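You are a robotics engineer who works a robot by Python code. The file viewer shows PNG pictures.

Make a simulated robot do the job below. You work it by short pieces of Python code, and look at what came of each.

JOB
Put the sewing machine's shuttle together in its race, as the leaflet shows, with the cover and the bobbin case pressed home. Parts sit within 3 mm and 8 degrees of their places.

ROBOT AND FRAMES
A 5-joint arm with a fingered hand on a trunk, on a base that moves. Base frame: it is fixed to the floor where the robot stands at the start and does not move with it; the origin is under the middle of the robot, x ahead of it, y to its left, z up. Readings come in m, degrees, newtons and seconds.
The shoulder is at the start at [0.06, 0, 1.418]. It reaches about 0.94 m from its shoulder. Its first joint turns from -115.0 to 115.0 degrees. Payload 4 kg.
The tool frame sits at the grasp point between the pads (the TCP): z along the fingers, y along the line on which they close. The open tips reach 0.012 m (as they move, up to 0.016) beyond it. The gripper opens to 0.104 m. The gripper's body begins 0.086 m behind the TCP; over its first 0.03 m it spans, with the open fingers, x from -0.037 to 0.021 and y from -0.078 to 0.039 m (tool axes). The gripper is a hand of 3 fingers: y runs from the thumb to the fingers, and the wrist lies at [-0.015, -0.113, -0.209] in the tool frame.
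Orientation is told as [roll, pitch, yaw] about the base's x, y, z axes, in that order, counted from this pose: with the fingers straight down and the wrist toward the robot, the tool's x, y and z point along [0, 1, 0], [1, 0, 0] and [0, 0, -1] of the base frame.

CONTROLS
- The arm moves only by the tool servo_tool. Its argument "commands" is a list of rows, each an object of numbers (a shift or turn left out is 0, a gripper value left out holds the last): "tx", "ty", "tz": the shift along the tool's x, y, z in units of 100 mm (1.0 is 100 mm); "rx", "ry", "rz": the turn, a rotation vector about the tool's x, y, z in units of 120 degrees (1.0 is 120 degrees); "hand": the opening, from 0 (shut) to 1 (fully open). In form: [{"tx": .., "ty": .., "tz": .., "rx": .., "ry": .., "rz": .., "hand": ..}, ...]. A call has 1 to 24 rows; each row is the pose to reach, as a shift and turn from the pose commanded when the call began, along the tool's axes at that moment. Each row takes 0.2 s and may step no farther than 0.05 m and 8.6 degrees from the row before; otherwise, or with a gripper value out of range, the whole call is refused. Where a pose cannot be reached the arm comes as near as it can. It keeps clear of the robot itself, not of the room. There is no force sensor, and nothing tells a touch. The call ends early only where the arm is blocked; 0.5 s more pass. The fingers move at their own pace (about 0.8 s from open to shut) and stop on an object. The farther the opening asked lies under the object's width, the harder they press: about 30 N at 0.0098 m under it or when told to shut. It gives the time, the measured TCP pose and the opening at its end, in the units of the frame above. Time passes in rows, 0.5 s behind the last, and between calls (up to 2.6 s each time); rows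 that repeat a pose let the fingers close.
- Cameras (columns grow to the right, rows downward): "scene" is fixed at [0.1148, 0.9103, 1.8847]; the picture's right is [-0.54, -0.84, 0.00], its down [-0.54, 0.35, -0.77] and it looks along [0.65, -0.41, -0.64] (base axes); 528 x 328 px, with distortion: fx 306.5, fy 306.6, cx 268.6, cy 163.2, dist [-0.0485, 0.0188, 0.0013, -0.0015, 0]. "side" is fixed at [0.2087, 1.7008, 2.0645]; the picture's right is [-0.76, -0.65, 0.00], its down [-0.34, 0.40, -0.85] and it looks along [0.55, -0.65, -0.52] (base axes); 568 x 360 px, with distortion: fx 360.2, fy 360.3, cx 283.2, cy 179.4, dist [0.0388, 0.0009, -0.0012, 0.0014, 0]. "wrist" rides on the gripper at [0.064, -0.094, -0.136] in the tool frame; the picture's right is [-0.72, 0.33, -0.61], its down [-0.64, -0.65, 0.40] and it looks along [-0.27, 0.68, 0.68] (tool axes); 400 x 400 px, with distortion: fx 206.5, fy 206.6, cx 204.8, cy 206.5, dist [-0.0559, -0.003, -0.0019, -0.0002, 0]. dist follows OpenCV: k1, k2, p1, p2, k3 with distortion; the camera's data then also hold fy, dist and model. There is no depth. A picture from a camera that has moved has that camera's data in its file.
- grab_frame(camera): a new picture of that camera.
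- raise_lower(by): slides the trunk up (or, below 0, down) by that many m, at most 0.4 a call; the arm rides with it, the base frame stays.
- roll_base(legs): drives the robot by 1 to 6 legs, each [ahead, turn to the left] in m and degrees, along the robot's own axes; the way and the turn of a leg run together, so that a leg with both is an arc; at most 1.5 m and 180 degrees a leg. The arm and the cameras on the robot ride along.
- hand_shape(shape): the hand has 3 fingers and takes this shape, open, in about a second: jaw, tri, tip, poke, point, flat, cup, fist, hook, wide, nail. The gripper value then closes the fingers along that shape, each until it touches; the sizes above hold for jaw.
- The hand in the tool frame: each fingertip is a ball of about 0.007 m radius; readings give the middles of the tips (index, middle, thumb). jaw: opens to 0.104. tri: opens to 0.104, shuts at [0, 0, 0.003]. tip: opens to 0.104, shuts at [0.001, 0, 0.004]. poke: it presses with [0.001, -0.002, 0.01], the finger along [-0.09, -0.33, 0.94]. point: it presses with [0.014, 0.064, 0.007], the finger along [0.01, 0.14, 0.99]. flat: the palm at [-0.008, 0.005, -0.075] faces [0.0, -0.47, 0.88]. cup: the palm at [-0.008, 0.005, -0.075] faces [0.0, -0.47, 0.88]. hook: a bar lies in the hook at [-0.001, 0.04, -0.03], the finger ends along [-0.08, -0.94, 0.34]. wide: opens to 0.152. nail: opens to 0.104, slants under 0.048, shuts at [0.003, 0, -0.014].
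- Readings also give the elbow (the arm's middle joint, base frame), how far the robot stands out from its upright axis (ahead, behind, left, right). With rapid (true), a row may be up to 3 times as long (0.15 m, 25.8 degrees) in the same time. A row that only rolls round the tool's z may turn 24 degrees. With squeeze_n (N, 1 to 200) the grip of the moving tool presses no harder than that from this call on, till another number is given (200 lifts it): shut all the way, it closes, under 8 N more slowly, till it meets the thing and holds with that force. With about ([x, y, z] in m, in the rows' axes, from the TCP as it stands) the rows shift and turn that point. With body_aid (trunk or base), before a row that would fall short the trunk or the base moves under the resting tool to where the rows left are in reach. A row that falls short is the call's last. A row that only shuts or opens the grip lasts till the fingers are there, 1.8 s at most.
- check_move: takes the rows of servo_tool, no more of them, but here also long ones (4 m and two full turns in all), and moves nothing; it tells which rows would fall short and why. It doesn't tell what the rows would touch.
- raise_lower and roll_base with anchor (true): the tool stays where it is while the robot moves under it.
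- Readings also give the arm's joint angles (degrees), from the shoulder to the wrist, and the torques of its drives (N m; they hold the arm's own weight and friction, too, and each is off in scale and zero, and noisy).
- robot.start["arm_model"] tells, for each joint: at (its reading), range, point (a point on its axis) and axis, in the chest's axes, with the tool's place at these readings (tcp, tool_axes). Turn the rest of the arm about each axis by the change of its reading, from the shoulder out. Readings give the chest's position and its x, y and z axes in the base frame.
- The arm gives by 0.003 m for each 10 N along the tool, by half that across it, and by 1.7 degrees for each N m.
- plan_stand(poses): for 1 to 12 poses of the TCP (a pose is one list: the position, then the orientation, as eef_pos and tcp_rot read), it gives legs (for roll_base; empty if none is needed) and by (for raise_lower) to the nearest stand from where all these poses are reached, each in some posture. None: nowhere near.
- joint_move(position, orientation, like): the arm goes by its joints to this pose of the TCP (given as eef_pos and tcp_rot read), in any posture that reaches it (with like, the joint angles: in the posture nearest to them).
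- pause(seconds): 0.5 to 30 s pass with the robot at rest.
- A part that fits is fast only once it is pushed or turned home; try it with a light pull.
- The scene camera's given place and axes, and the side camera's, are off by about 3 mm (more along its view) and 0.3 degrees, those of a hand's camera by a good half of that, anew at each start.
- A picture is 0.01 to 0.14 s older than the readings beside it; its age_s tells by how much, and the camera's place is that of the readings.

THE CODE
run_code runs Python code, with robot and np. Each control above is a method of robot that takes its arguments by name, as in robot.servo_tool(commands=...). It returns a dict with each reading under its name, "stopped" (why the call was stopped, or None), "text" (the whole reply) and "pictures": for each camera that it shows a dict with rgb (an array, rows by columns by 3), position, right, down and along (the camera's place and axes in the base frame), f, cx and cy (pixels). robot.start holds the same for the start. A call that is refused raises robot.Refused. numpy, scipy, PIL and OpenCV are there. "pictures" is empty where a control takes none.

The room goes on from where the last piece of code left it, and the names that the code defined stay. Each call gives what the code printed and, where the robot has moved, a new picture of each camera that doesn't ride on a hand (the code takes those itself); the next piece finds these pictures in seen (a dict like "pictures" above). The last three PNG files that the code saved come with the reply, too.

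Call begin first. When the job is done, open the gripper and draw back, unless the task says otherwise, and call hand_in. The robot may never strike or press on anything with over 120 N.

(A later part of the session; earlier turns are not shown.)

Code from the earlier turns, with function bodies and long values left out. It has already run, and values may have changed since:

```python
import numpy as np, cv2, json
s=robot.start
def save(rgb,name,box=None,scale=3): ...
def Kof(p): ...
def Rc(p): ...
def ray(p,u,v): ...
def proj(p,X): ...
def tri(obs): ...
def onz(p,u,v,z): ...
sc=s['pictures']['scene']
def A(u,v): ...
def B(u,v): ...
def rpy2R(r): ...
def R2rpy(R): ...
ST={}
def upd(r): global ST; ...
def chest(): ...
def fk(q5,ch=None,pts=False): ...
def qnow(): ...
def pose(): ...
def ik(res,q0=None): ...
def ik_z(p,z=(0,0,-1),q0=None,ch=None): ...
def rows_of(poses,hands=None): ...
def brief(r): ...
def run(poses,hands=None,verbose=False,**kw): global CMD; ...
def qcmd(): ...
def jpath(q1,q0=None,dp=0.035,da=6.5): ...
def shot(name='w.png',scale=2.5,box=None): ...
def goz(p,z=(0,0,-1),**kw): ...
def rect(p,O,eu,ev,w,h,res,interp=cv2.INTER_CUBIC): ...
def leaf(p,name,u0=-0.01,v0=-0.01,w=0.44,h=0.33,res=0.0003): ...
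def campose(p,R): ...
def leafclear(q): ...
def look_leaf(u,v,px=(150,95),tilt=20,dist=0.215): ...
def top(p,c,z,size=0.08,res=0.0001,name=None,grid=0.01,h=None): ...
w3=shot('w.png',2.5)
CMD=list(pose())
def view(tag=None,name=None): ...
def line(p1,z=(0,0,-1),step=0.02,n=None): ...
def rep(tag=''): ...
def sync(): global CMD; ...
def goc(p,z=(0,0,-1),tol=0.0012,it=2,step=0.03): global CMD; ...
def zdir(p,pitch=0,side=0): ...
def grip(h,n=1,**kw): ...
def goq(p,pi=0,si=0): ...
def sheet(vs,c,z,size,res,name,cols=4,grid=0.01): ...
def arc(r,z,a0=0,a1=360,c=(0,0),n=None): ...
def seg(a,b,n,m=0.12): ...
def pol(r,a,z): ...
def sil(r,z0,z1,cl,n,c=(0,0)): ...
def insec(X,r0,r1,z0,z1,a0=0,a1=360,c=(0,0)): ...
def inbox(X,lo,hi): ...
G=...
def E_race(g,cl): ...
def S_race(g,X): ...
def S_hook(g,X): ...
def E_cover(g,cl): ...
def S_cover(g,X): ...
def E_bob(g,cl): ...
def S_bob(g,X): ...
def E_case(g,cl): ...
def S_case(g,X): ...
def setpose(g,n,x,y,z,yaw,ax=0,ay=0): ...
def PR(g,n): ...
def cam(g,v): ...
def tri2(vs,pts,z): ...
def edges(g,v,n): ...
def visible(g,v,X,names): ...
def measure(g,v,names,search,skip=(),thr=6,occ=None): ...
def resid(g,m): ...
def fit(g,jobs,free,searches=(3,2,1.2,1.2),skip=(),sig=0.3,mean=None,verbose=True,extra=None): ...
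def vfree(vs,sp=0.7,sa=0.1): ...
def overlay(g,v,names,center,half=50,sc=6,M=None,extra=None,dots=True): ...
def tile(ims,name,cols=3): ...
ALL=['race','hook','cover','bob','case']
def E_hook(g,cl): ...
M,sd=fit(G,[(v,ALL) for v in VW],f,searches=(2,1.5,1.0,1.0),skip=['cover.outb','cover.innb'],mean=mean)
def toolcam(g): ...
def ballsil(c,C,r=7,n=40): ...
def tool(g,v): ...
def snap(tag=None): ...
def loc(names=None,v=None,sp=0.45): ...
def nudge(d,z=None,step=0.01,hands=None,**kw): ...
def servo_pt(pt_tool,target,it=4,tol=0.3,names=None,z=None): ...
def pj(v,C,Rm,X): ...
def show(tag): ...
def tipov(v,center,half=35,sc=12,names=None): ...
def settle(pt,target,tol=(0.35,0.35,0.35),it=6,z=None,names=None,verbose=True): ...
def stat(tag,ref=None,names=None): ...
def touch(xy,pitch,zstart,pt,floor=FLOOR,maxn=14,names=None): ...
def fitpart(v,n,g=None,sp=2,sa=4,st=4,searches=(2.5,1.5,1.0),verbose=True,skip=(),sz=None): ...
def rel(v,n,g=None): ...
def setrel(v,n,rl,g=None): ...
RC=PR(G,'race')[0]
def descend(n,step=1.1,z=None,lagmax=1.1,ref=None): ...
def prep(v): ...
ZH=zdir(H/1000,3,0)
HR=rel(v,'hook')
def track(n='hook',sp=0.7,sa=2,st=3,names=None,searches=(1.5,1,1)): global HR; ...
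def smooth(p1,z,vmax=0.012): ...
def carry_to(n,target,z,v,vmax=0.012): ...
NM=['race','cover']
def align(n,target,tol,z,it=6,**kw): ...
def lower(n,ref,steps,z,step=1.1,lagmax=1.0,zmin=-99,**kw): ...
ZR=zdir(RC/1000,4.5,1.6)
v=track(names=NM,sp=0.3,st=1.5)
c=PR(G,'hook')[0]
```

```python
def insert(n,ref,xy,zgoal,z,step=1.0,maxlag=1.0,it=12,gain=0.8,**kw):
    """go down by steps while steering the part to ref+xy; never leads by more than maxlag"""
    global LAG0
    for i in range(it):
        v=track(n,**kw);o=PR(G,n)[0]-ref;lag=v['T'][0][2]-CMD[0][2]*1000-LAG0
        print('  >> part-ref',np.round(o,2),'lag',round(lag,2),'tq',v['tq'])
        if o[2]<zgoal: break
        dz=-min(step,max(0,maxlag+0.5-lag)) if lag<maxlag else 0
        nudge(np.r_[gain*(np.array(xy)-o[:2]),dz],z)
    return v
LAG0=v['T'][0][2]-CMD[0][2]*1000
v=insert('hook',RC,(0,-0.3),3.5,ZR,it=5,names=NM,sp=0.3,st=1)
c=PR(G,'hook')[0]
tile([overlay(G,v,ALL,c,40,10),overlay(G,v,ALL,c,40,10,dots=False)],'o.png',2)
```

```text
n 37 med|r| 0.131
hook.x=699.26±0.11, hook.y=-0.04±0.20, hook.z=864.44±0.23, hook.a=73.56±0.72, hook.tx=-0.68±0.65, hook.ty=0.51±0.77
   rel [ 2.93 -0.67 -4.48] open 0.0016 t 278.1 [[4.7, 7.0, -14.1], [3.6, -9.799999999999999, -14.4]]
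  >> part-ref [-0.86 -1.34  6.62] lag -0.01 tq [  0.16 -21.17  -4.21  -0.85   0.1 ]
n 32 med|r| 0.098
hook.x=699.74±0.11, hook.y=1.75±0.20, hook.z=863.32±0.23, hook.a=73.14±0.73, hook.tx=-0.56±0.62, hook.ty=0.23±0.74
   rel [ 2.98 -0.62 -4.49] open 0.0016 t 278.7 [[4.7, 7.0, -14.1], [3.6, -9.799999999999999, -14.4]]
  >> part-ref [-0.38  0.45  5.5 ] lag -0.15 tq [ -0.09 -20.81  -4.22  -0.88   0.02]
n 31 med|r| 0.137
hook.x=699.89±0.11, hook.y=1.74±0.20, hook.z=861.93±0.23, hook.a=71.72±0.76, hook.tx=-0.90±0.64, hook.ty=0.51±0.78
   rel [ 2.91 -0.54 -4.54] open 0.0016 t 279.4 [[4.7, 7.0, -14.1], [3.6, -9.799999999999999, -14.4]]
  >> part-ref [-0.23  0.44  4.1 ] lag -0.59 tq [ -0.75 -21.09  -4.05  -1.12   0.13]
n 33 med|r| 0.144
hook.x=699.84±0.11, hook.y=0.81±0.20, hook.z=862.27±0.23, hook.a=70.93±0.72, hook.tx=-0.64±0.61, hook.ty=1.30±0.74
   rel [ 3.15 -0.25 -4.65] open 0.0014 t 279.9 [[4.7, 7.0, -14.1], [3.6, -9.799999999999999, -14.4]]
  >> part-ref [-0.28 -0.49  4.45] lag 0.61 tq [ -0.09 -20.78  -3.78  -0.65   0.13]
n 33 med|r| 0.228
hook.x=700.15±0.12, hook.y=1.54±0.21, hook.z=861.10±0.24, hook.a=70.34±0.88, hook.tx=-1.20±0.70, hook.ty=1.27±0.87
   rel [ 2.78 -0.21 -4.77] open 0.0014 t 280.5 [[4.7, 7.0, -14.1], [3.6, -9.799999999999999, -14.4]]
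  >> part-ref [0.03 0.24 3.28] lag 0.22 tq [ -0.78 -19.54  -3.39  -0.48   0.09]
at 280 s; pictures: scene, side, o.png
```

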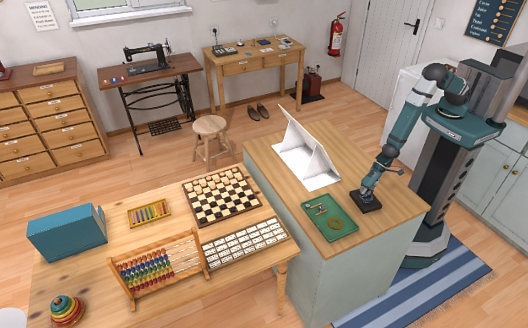

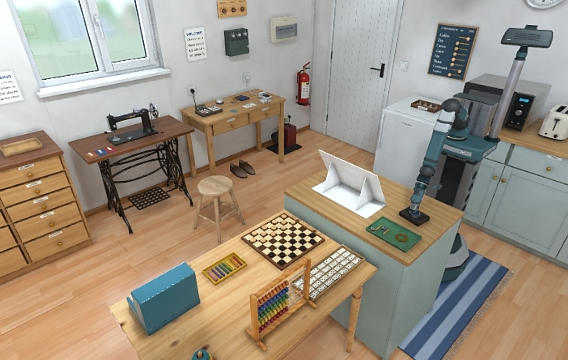

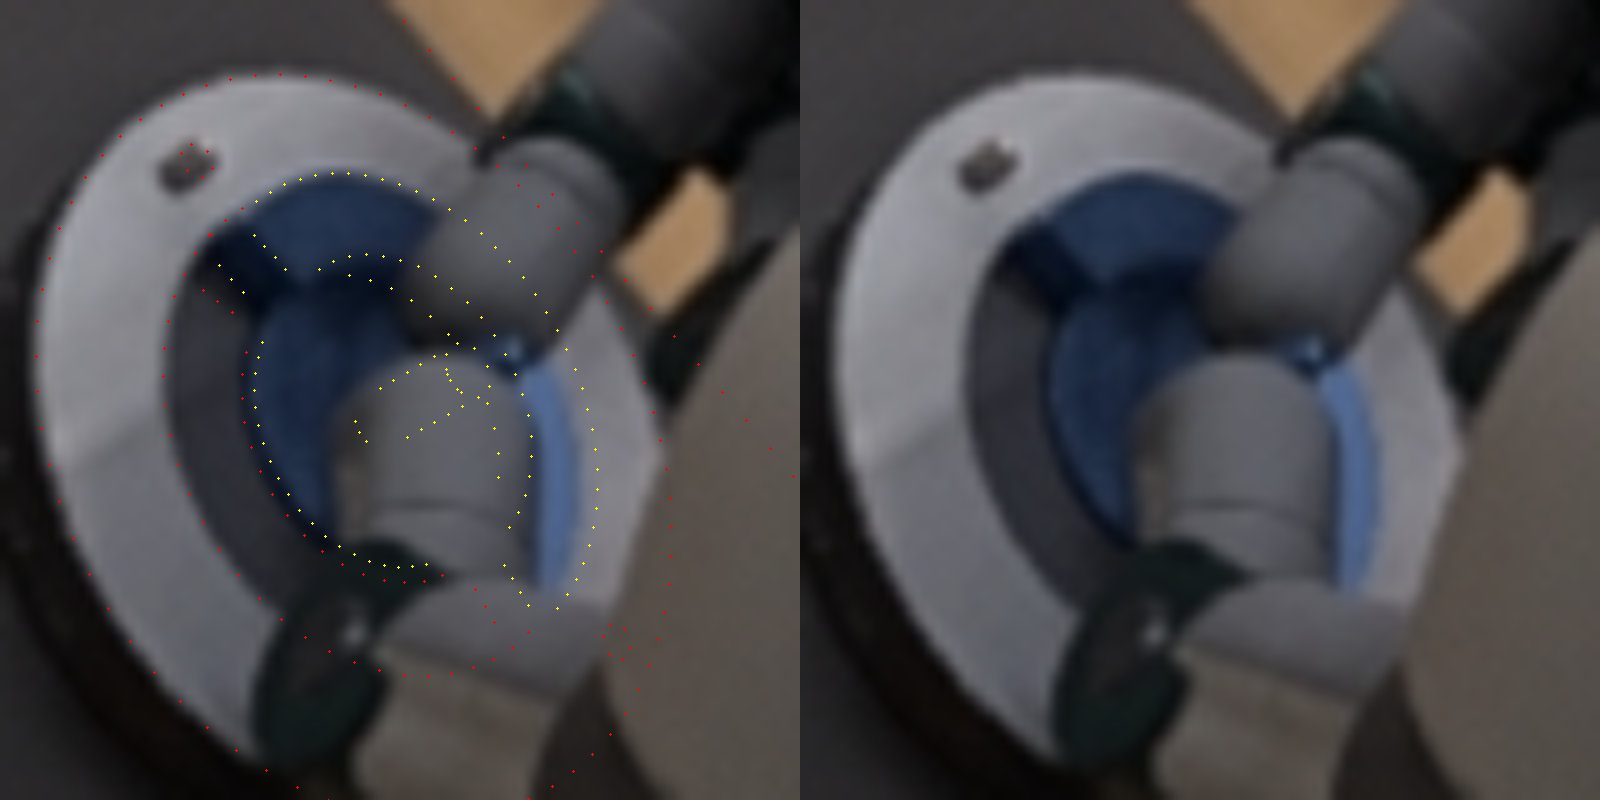

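```python
ims=[]
for ty in (0,5,9):
    g=dict(G);g['hook.ty']=ty;M,_=fitpart(v,'hook',g=g,sp=0.5,sa=3,st=3,searches=(1.5,1,1));print(PR(g,'hook')[0]-RC)
    ims.append(overlay(g,v,ALL,c,32,10))
vv={**v,'rgb':np.clip((v['rgb']/255.)**0.6*300,0,255).astype(np.uint8)}
ims.append(overlay(G,vv,ALL,c,32,10,dots=False));tile(ims,'o.png',2)
```

```text
n 33 med|r| 0.176
hook.x=700.22±0.16, hook.y=1.66±0.33, hook.z=861.29±0.37, hook.a=70.07±1.09, hook.tx=-1.12±0.88, hook.ty=-0.27±1.21
[0.096  0.3572 3.4716]
n 37 med|r| 0.153
hook.x=700.12±0.15, hook.y=1.33±0.33, hook.z=860.87±0.37, hook.a=72.70±0.94, hook.tx=-3.01±0.76, hook.ty=5.82±0.70
[0.0012 0.0299 3.0479]
n 37 med|r| 0.153
hook.x=700.13±0.15, hook.y=1.30±0.33, hook.z=860.88±0.37, hook.a=73.00±0.94, hook.tx=-2.94±0.75, hook.ty=6.20±0.70
[0.0136 0.0004 3.0563]
at 280 s; pictures: o.png
```

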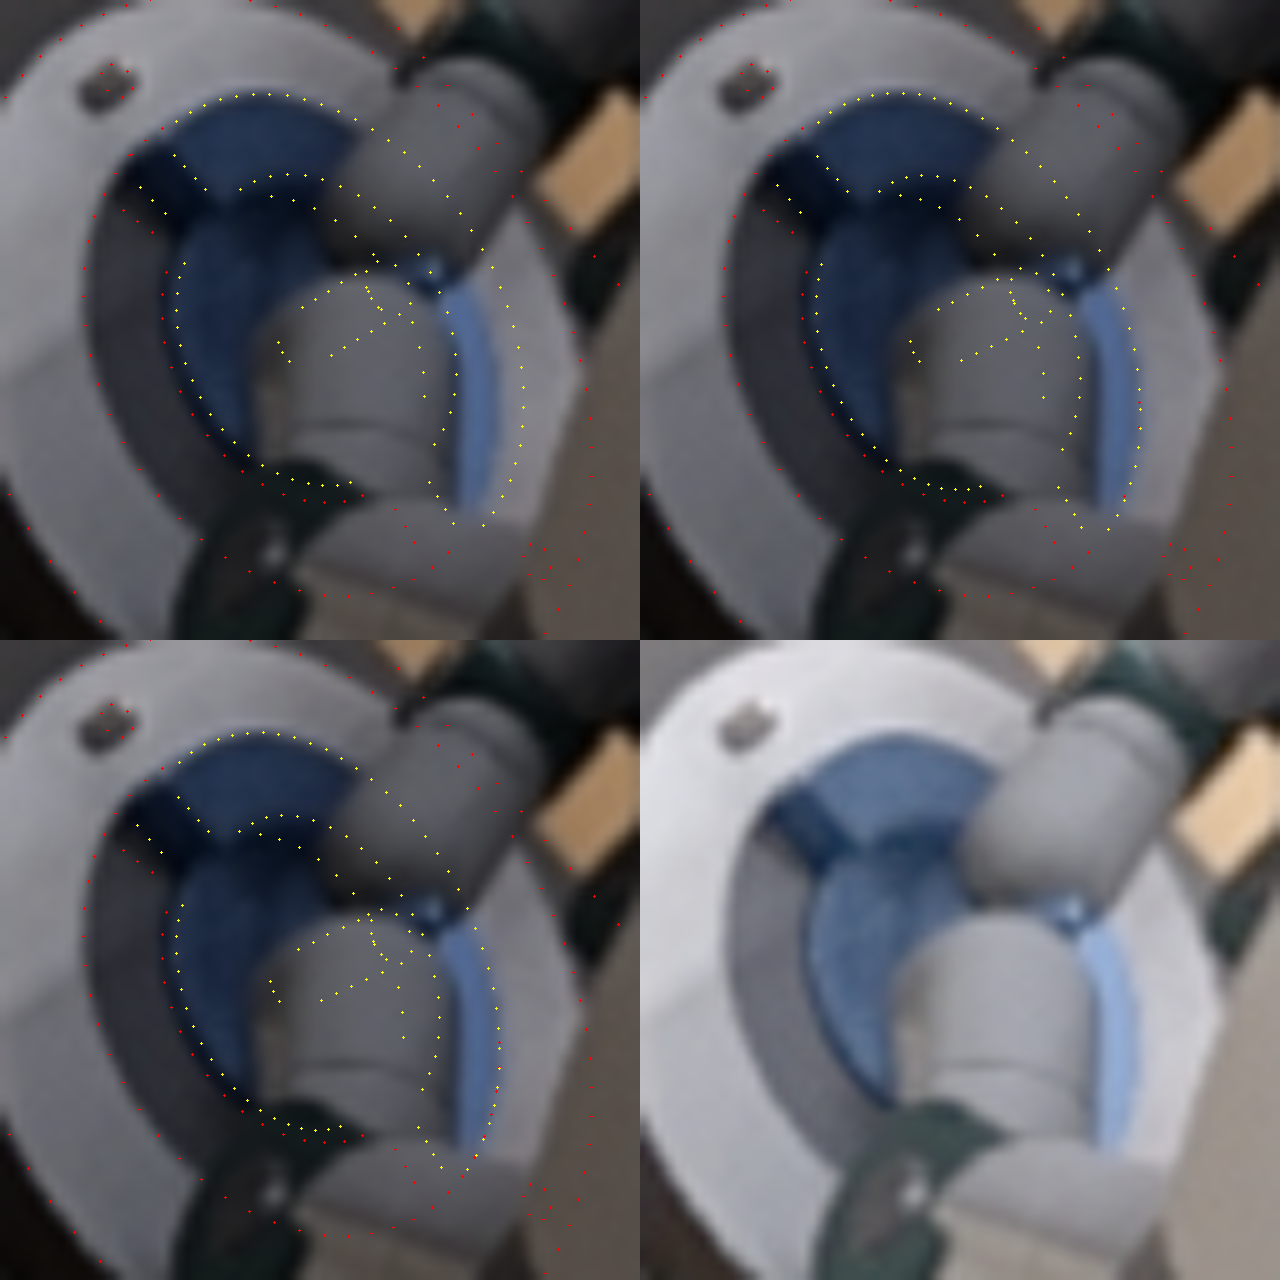

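```python
G.update({k:g[k] for k in g if k.startswith('hook.')});HR=rel(v,'hook')
def track2(n,names,sp=0.4,inits=((0,0),(0,4),(0,-4)),st=2.5,sa=2,searches=(1.5,1,1),skip=()):
    """track with several starts of the tilt; keep the one with the best edge support"""
    global HR
    v=loc(names);setrel(v,n,HR);best=None
    for dx,dy in inits:
        g=dict(G);g[n+'.tx']+=dx;g[n+'.ty']+=dy;M,_=fitpart(v,n,g=g,sp=sp,sa=sa,st=st,searches=searches,verbose=False,skip=skip)
        sc=sum((m['W']*np.exp(-(resid(g,m)/0.35)**2)).sum() for m in M)
        if best is None or sc>best[0]: best=(sc,g)
    G.update({k:x for k,x in best[1].items() if k.startswith(n+'.')});HR=rel(v,n)
    print(n,'-race',np.round(PR(G,n)[0]-PR(G,'race')[0],2),'yaw',round(G[n+'.a']-G['race.a'],1),'tilt',round(G[n+'.tx'],1),round(G[n+'.ty'],1),'score',round(best[0],1),'rel',np.round(HR[0],2),'lag',round(v['T'][0][2]-CMD[0][2]*1000-LAG0,2),'tq',v['tq']);return v
def look(v,n,half=36,sc=11,names=None,gam=0.7):
    c=PR(G,n)[0];vv={**v,'rgb':np.clip((v['rgb']/255.)**gam*270,0,255).astype(np.uint8)}
    tile([overlay(G,vv,names or ALL,c,half,sc),overlay(G,vv,names or ALL,c,half,sc,dots=False)],'o.png',2)
nudge([1.0,-0.2,0],ZR);v=track2('hook',NM);look(v,'hook')
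```

```text
hook -race [ 0.76 -0.08  2.7 ] yaw -2.5 tilt -1.2 7.8 score 24.4 rel [ 3.8  -0.32 -4.34] lag 0.05 tq [  0.01 -20.09  -3.8   -0.91   0.06]
at 281 s; pictures: scene, side, o.png
```

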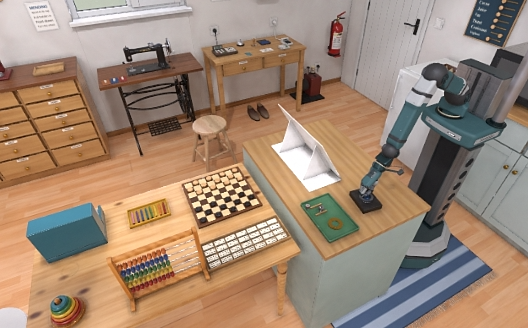

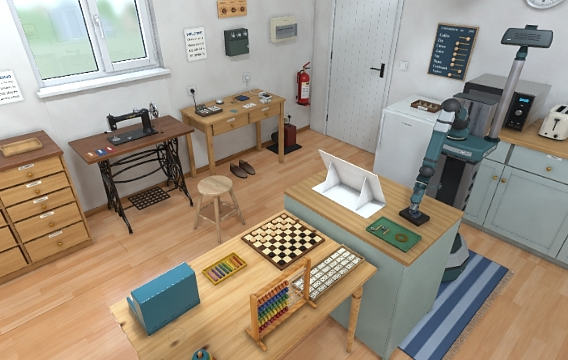

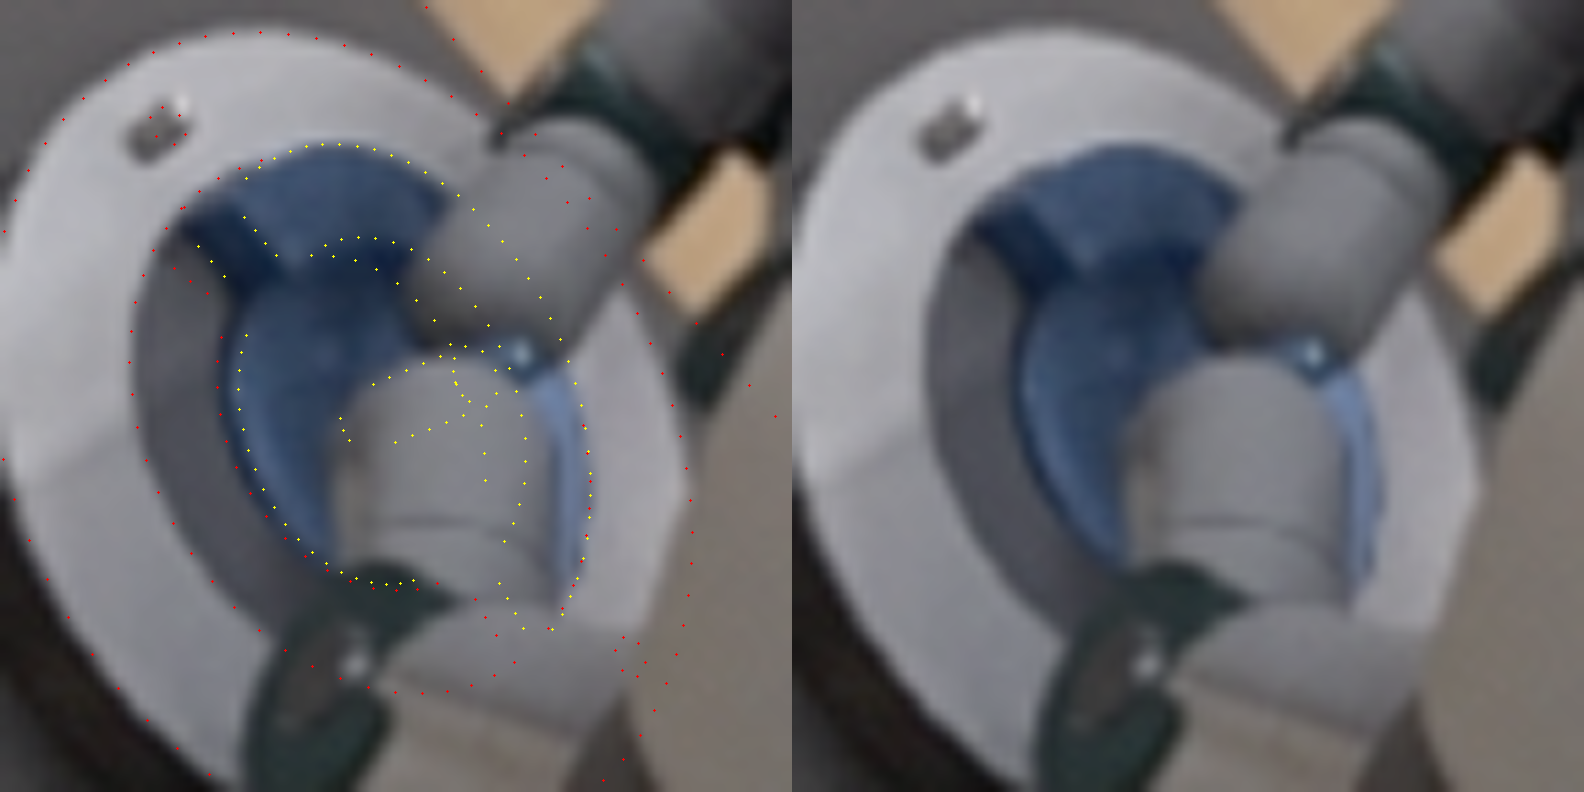

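```python
for i in range(4):
    nudge([0,0,-1.1],ZR);v=track2('hook',NM)
    if v['T'][0][2]-CMD[0][2]*1000-LAG0>1.3: break
look(v,'hook')
```

```text
hook -race [0.39 0.11 1.67] yaw -3.4 tilt -0.9 3.6 score 23.5 rel [ 3.87 -0.15 -4.51] lag -0.07 tq [  0.33 -20.71  -4.08  -0.9    0.02]
hook -race [-0.39 -0.24  0.94] yaw -2.9 tilt -0.2 -0.8 score 17.5 rel [ 4.08  0.11 -4.67] lag 0.11 tq [  0.22 -20.17  -3.39  -0.91   0.05]
hook -race [-0.72 -0.25 -0.1 ] yaw -1.6 tilt 3.2 -1.9 score 17.8 rel [ 4.29  0.06 -4.6 ] lag 0.23 tq [  0.29 -20.01  -3.32  -0.78  -0.03]
hook -race [-0.65 -0.25 -1.28] yaw 0.3 tilt 4.8 2.1 score 19.3 rel [ 4.18 -0.28 -4.38] lag 0.4 tq [  0.39 -20.4   -3.76  -0.72   0.02]
at 283 s; pictures: scene, side, o.png
```

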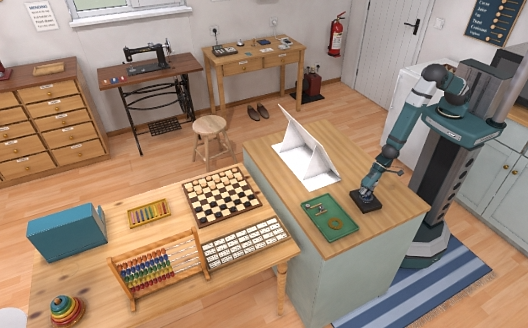

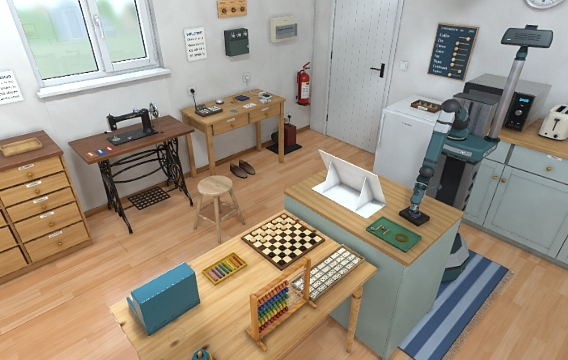

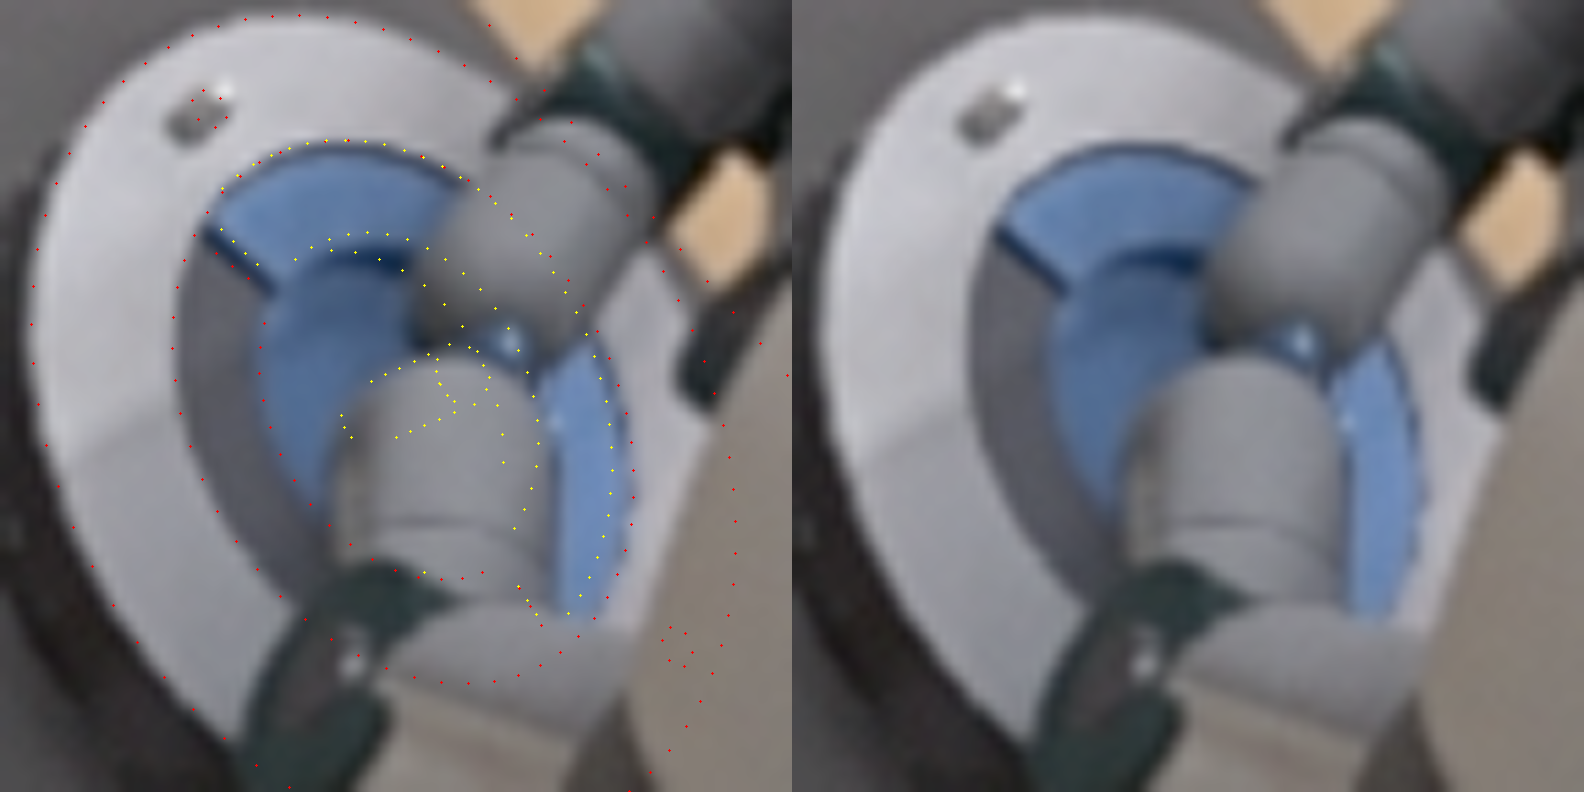

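```python
grip(0.085,2);nudge([0,0,3],ZR,step=0.0015);nudge([0,0,25],ZR)
goq((0.765,0.055,0.885),0,0)
setpose(G,'hook',*(RC+[0,0,-0.9]),75.8)
v=loc(NM);fitpart(v,'hook',sp=0.5,sa=4,st=1.5,searches=(1.5,1,1));print(PR(G,'hook')[0]-RC);vh=v
top(v,RC/1000,RC[2]/1000,0.08,0.0001,'t.png')
look(v,'hook',60,7)
```

```text
n 111 med|r| 0.2
hook.x=700.62±0.05, hook.y=1.64±0.07, hook.z=857.40±0.28, hook.a=74.96±0.26, hook.tx=-1.55±0.62, hook.ty=-1.04±0.66
[ 0.4966  0.3429 -0.4181]
at 288 s; pictures: scene, side, t.png, o.png
```

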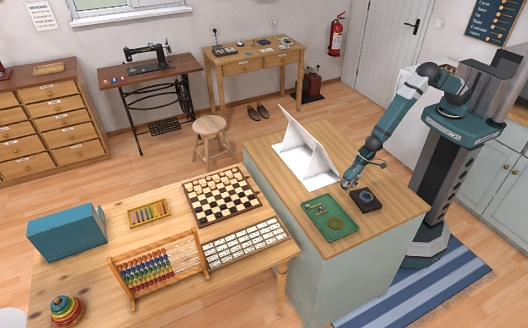

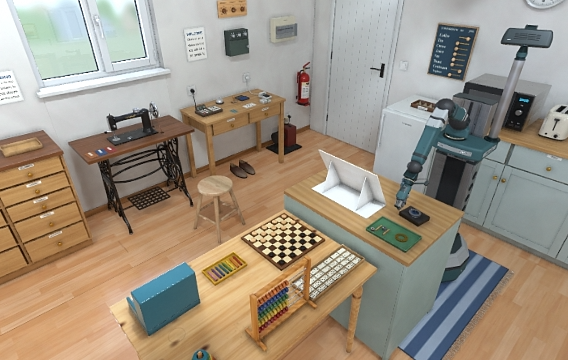

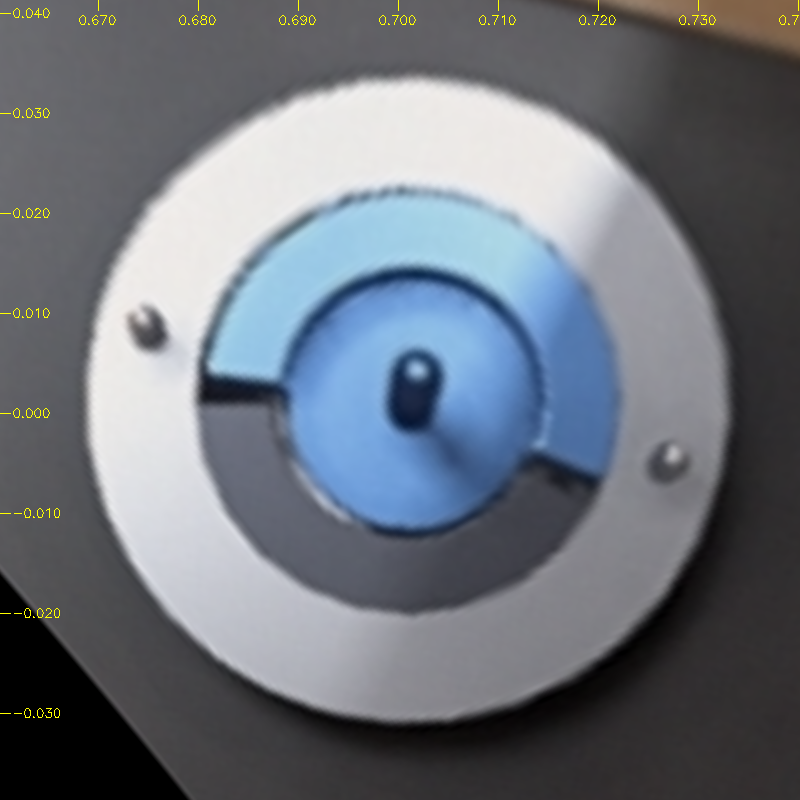

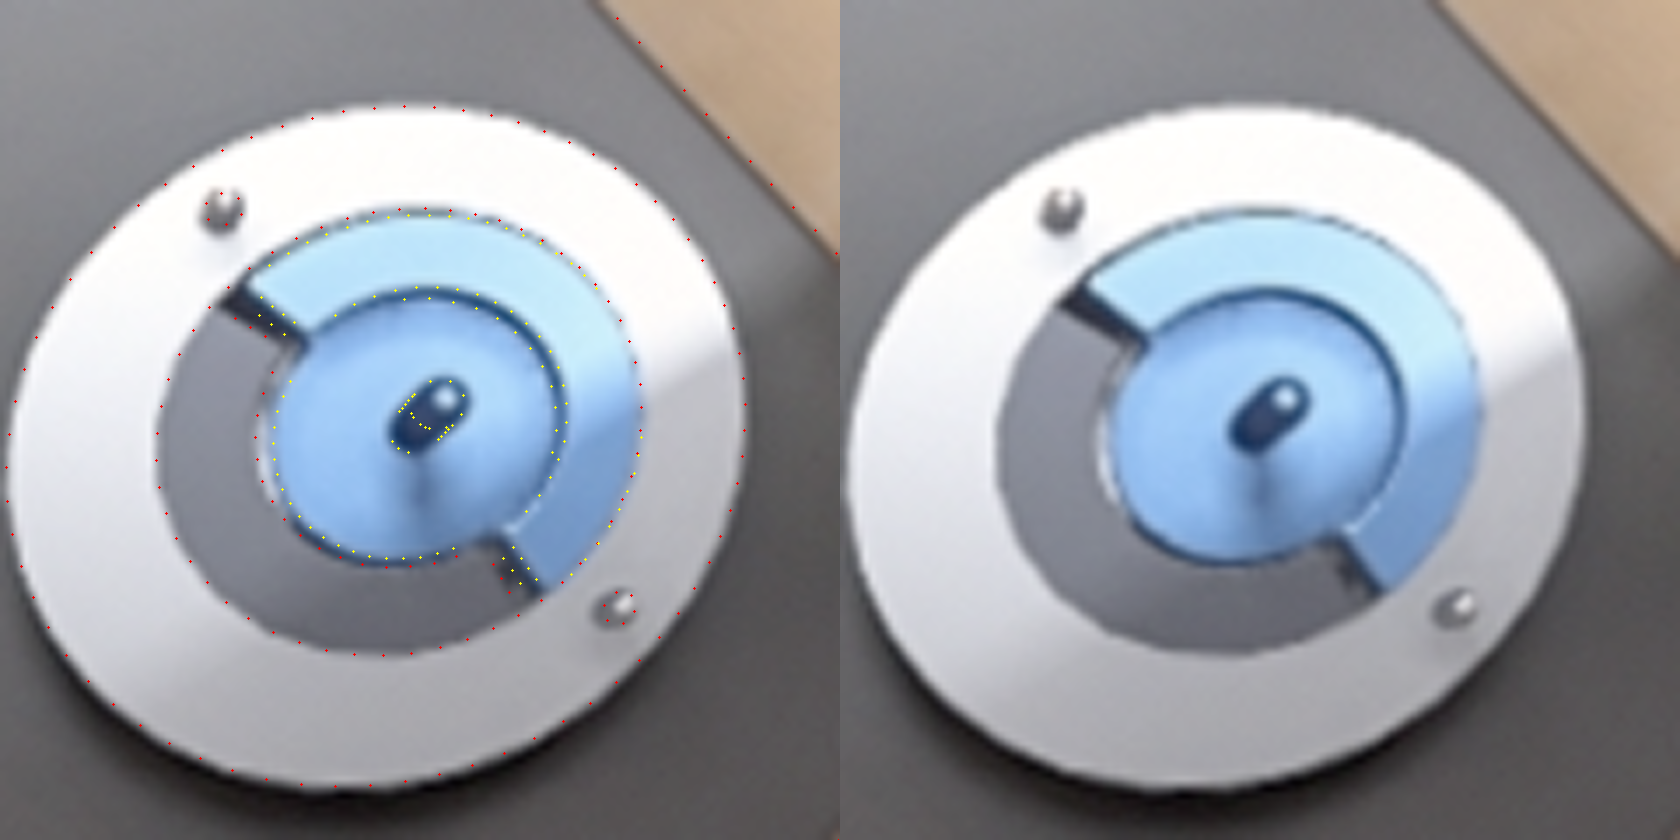

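```python
print('tripod foot',onz(w3,40/2.5,160/2.5,0.0))
G.update({'hook.tx':0,'hook.ty':0,'hook.z':RC[2]-0.8})
STATIC=['race','hook','cover','bob','case']
goq((0.75,-0.05,0.96));goq((0.76,-0.18,1.0))
q=qcmd();q[0]=55;P=jpath(q);print(np.round([p for p,R in P][::3],3));run(P)
r=upd(robot.roll_base(legs=[[-0.09,0],[0,96.5],[0.61,0],[0,-96]]));print(r['text']);sync()
w=shot('w.png',2)
```

```text
tripod foot [-0.247  0.832  0.   ]
[[ 0.794 -0.183  1.   ]
 [ 0.892 -0.208  1.   ]
 [ 0.982 -0.256  1.   ]
 [ 1.056 -0.325  1.   ]]
time: 308.2
eef_pos: [0.4664, -0.4512, 0.9937]
tcp_rot: [-0.6, 0.1, 25.8]
opening: 0.0099
shape: nail
fingertips: [[0.0029, 0.0115, -0.014], [-0.0079, -0.003, -0.0465], [0.0029, -0.012, -0.0151]]
joint angles: [55.4, 18.2, 0.0, 139.1, 0.0, -13.2, 0.4]
joint torques: [-0.61, -12.96, -0.16, -3.91, 0.02, -0.85, 0.05]
elbow: [0.246, -0.5883, 1.5055]
trunk travel left (down, up): [-0.71, 0.28]
robot x, y, heading: [0.1094, -0.7153, 81.4]
stands out: [0.353, 0.286, 0.333, 0.364]
chest position: [0.0817, -0.7091, 1.1997]
chest axes: [[0.1466, 0.9892, 0.0005], [-0.9889, 0.1466, -0.0235], [-0.0233, 0.003, 0.9997]]
at 308 s; pictures: scene, side, w.png
```

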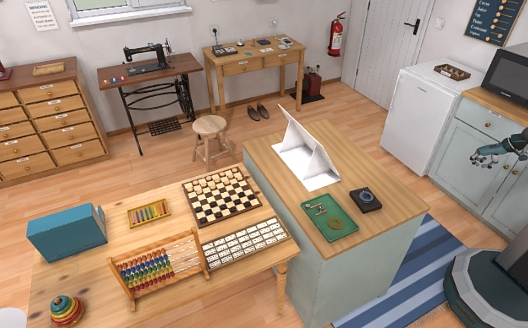

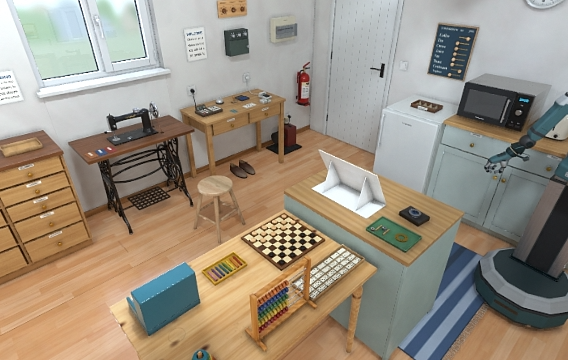

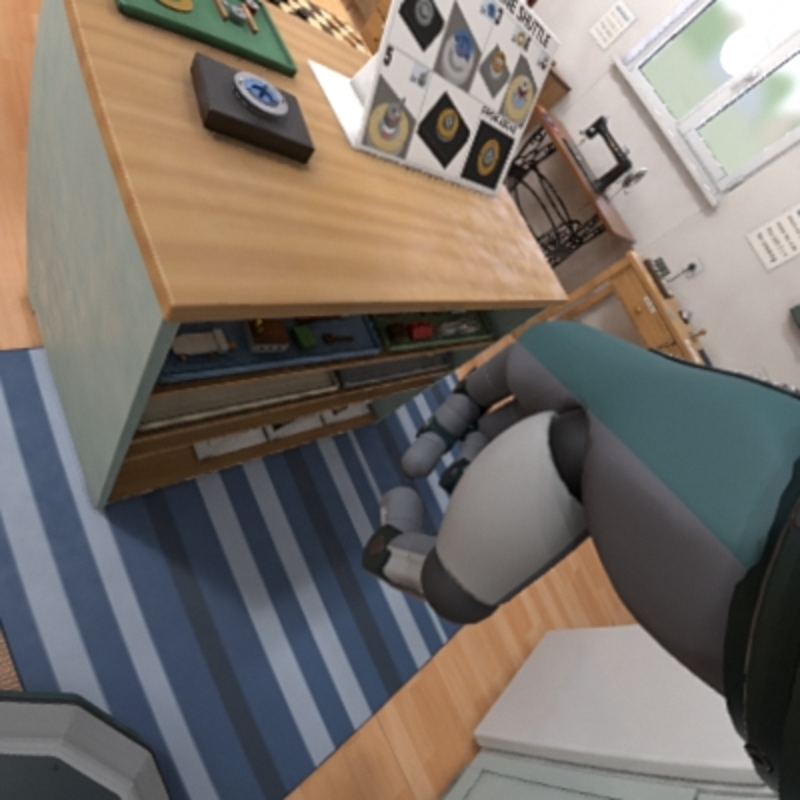

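```python
print('rug',onz(sc,492,270,0.006),onz(sc,372,328,0.006),onz(sc,440,312,0.006),onz(sd,510,270,0.006),onz(sd,432,359,0.006),onz(sd,400,345,0.006))
q=qcmd();q[0]=10;run(jpath(q))
r=upd(robot.roll_base(legs=[[0,3],[0.45,0]]));print(r['text']);sync()
w=shot('w.png',2.5)
```

```text
Traceback (most recent call last):
  File "code52", line 2, in <module>
    print('rug',onz(sc,492,270,0.006),onz(sc,372,328,0.006),onz(sc,440,312,0.006),onz(sd,510,270,0.006),onz(sd,432,359,0.006),onz(sd,400,345,0.006))
                                                                                  ~~~^^^^^^^^^^^^^^^^^^
  File "code2", line 19, in onz
    o,d=ray(p,u,v); return o+d*(z-o[2])/d[2]
        ~~~^^^^^^^
  File "code2", line 8, in ray
    n=cv2.undistortPoints(np.array([[[u,v]]],float),Kof(p),np.array(p['dist'],float))[0,0]
                                                    ~~~^^^
  File "code2", line 3, in Kof
    def Kof(p): return np.array([[p['f'],0,p['cx']],[0,p['fy'],p['cy']],[0,0,1.]])
                                  ~^^^^^
KeyError: 'f'
at 308 s; pictures: none, as the robot has not moved
```

```python
SCN=s['pictures']['scene'] if isinstance(s,dict) else robot.start['pictures']['scene'];SID=robot.start['pictures']['side']
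print('rug',onz(SCN,492,270,0.006),onz(SCN,372,328,0.006),onz(SCN,440,312,0.006),onz(SID,510,270,0.006),onz(SID,432,359,0.006),onz(SID,400,345,0.006))
q=qcmd();q[0]=10;run(jpath(q))
r=upd(robot.roll_base(legs=[[0,3],[0.45,0]]));print(r['text']);sync()
w=shot('w.png',2.5)
```

```text
rug [ 0.2135 -0.9763  0.006 ] [0.4052 0.0024 0.006 ] [ 0.2397 -0.4185  0.006 ] [ 0.2108 -0.9688  0.006 ] [0.3809 0.133  0.006 ] [0.5628 0.1729 0.006 ]
!! time: 310.4
eef_pos: [0.2428, -0.265, 0.9909]
tcp_rot: [-0.5, 0.6, 65.6]
opening: 0.0099
shape: nail
fingertips: [[0.0029, 0.0115, -0.014], [-0.0079, -0.003, -0.0465], [0.0029, -0.012, -0.0151]]
joint angles: [15.0, 16.7, 0.0, 141.1, 0.0, -13.8, 1.2]
joint torques: [-0.56, -11.88, 0.14, -3.95, -0.01, -0.8, 0.12]
elbow: [0.1672, -0.5309, 1.5123]
out of reach, approached as far as the arm can: row 9 (row 9: the arm can't take that pose from this posture; short by 0.014 m and 1.0 degrees)
joints allow a turn about the tool's z of: [0.0, 0.0]
trunk travel left (down, up): [-0.71, 0.28]
robot x, y, heading: [0.1093, -0.7153, 81.4]
stands out: [0.519, 0.286, 0.334, 0.326]
chest position: [0.0814, -0.7088, 1.1999]
chest axes: [[0.1466, 0.9892, 0.0001], [-0.9889, 0.1466, -0.0242], [-0.0239, 0.0034, 0.9997]]
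time: 314.1
eef_pos: [0.269, 0.1782, 0.9902]
tcp_rot: [-0.1, 0.8, 69.0]
opening: 0.0099
shape: nail
fingertips: [[0.0029, 0.0115, -0.014], [-0.0079, -0.003, -0.0465], [0.0029, -0.012, -0.0151]]
joint angles: [14.8, 16.3, 0.0, 141.6, 0.0, -14.0, 1.1]
joint torques: [-0.87, -12.39, 0.17, -3.73, 0.01, -0.74, 0.12]
elbow: [0.1992, -0.0936, 1.5098]
trunk travel left (down, up): [-0.71, 0.28]
robot x, y, heading: [0.1509, -0.2721, 84.8]
stands out: [0.518, 0.286, 0.328, 0.326]
chest position: [0.1342, -0.2721, 1.1989]
chest axes: [[0.0921, 0.9957, -0.0017], [-0.9957, 0.0921, -0.0135], [-0.0133, 0.0029, 0.9999]]
at 314 s; pictures: scene, side, w.png
```

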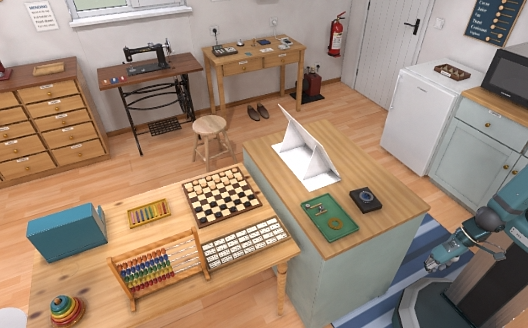

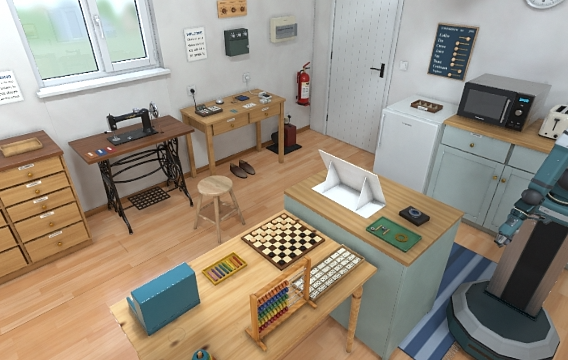

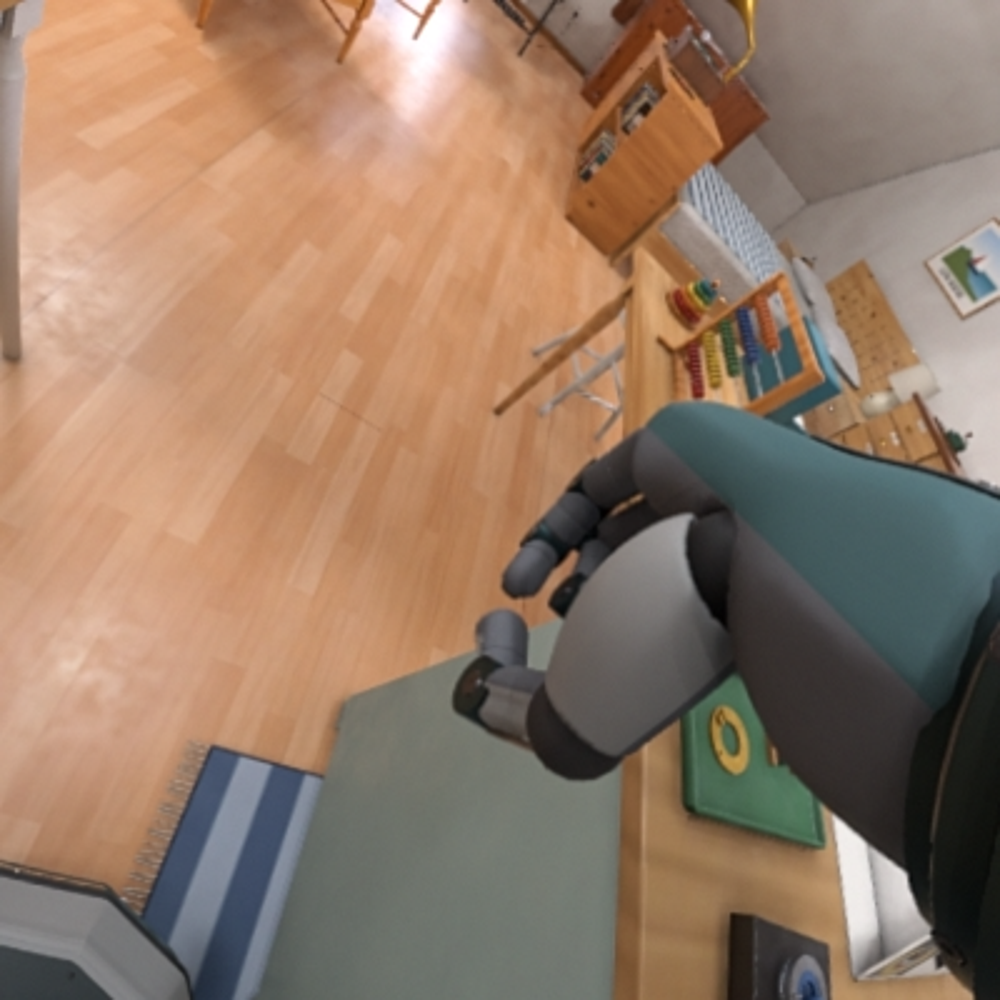

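```python
CV=PR(G,'cover')[0]
goq((0.50,0.12,0.98));goq(tuple((CV+[0,0,70])/1000))
ims=[]
for sh,hs in (('nail',(0.72,0.62,0.5)),('tri',(0.72,0.62)),('jaw',(0.62,))):
    upd(robot.hand_shape(shape=sh))
    for h in hs:
        grip(h,3,squeeze_n=10);upd(robot.pause(seconds=0.7));print(sh,h,ST['opening'],np.round(np.array(ST['fingertips'])*1000,1).tolist())
        w=shot(None);ims.append(cv2.resize(w['rgb'][160:340,120:300],None,fx=3,fy=3,interpolation=cv2.INTER_CUBIC))
tile(ims,'o.png',3)
```

```text
nail 0.72 0.0742 [[0.6, 44.3, 3.8], [-8.6, -2.9, -47.4], [0.2, -45.3, 2.4]]
nail 0.62 0.065 [[-0.2, 38.4, -0.7], [-8.6, -2.9, -47.4], [0.3, -40.1, -2.1]]
nail 0.5 0.052 [[0.0, 31.9, -10.8], [-8.4, -2.4, -46.6], [-0.3, -34.1, -12.1]]
tri 0.72 0.0764 [[8.4, 44.1, 4.5], [-9.6, 44.5, 4.1], [0.4, -46.2, 2.4]]
tri 0.62 0.0651 [[9.4, 39.3, 3.9], [-8.8, 39.1, 4.1], [0.2, -40.0, 3.1]]
jaw 0.62 0.0647 [[6.3, 39.5, 4.7], [-10.7, 39.3, 4.3], [0.3, -39.8, 3.2]]
at 337 s; pictures: scene, side, o.png
```

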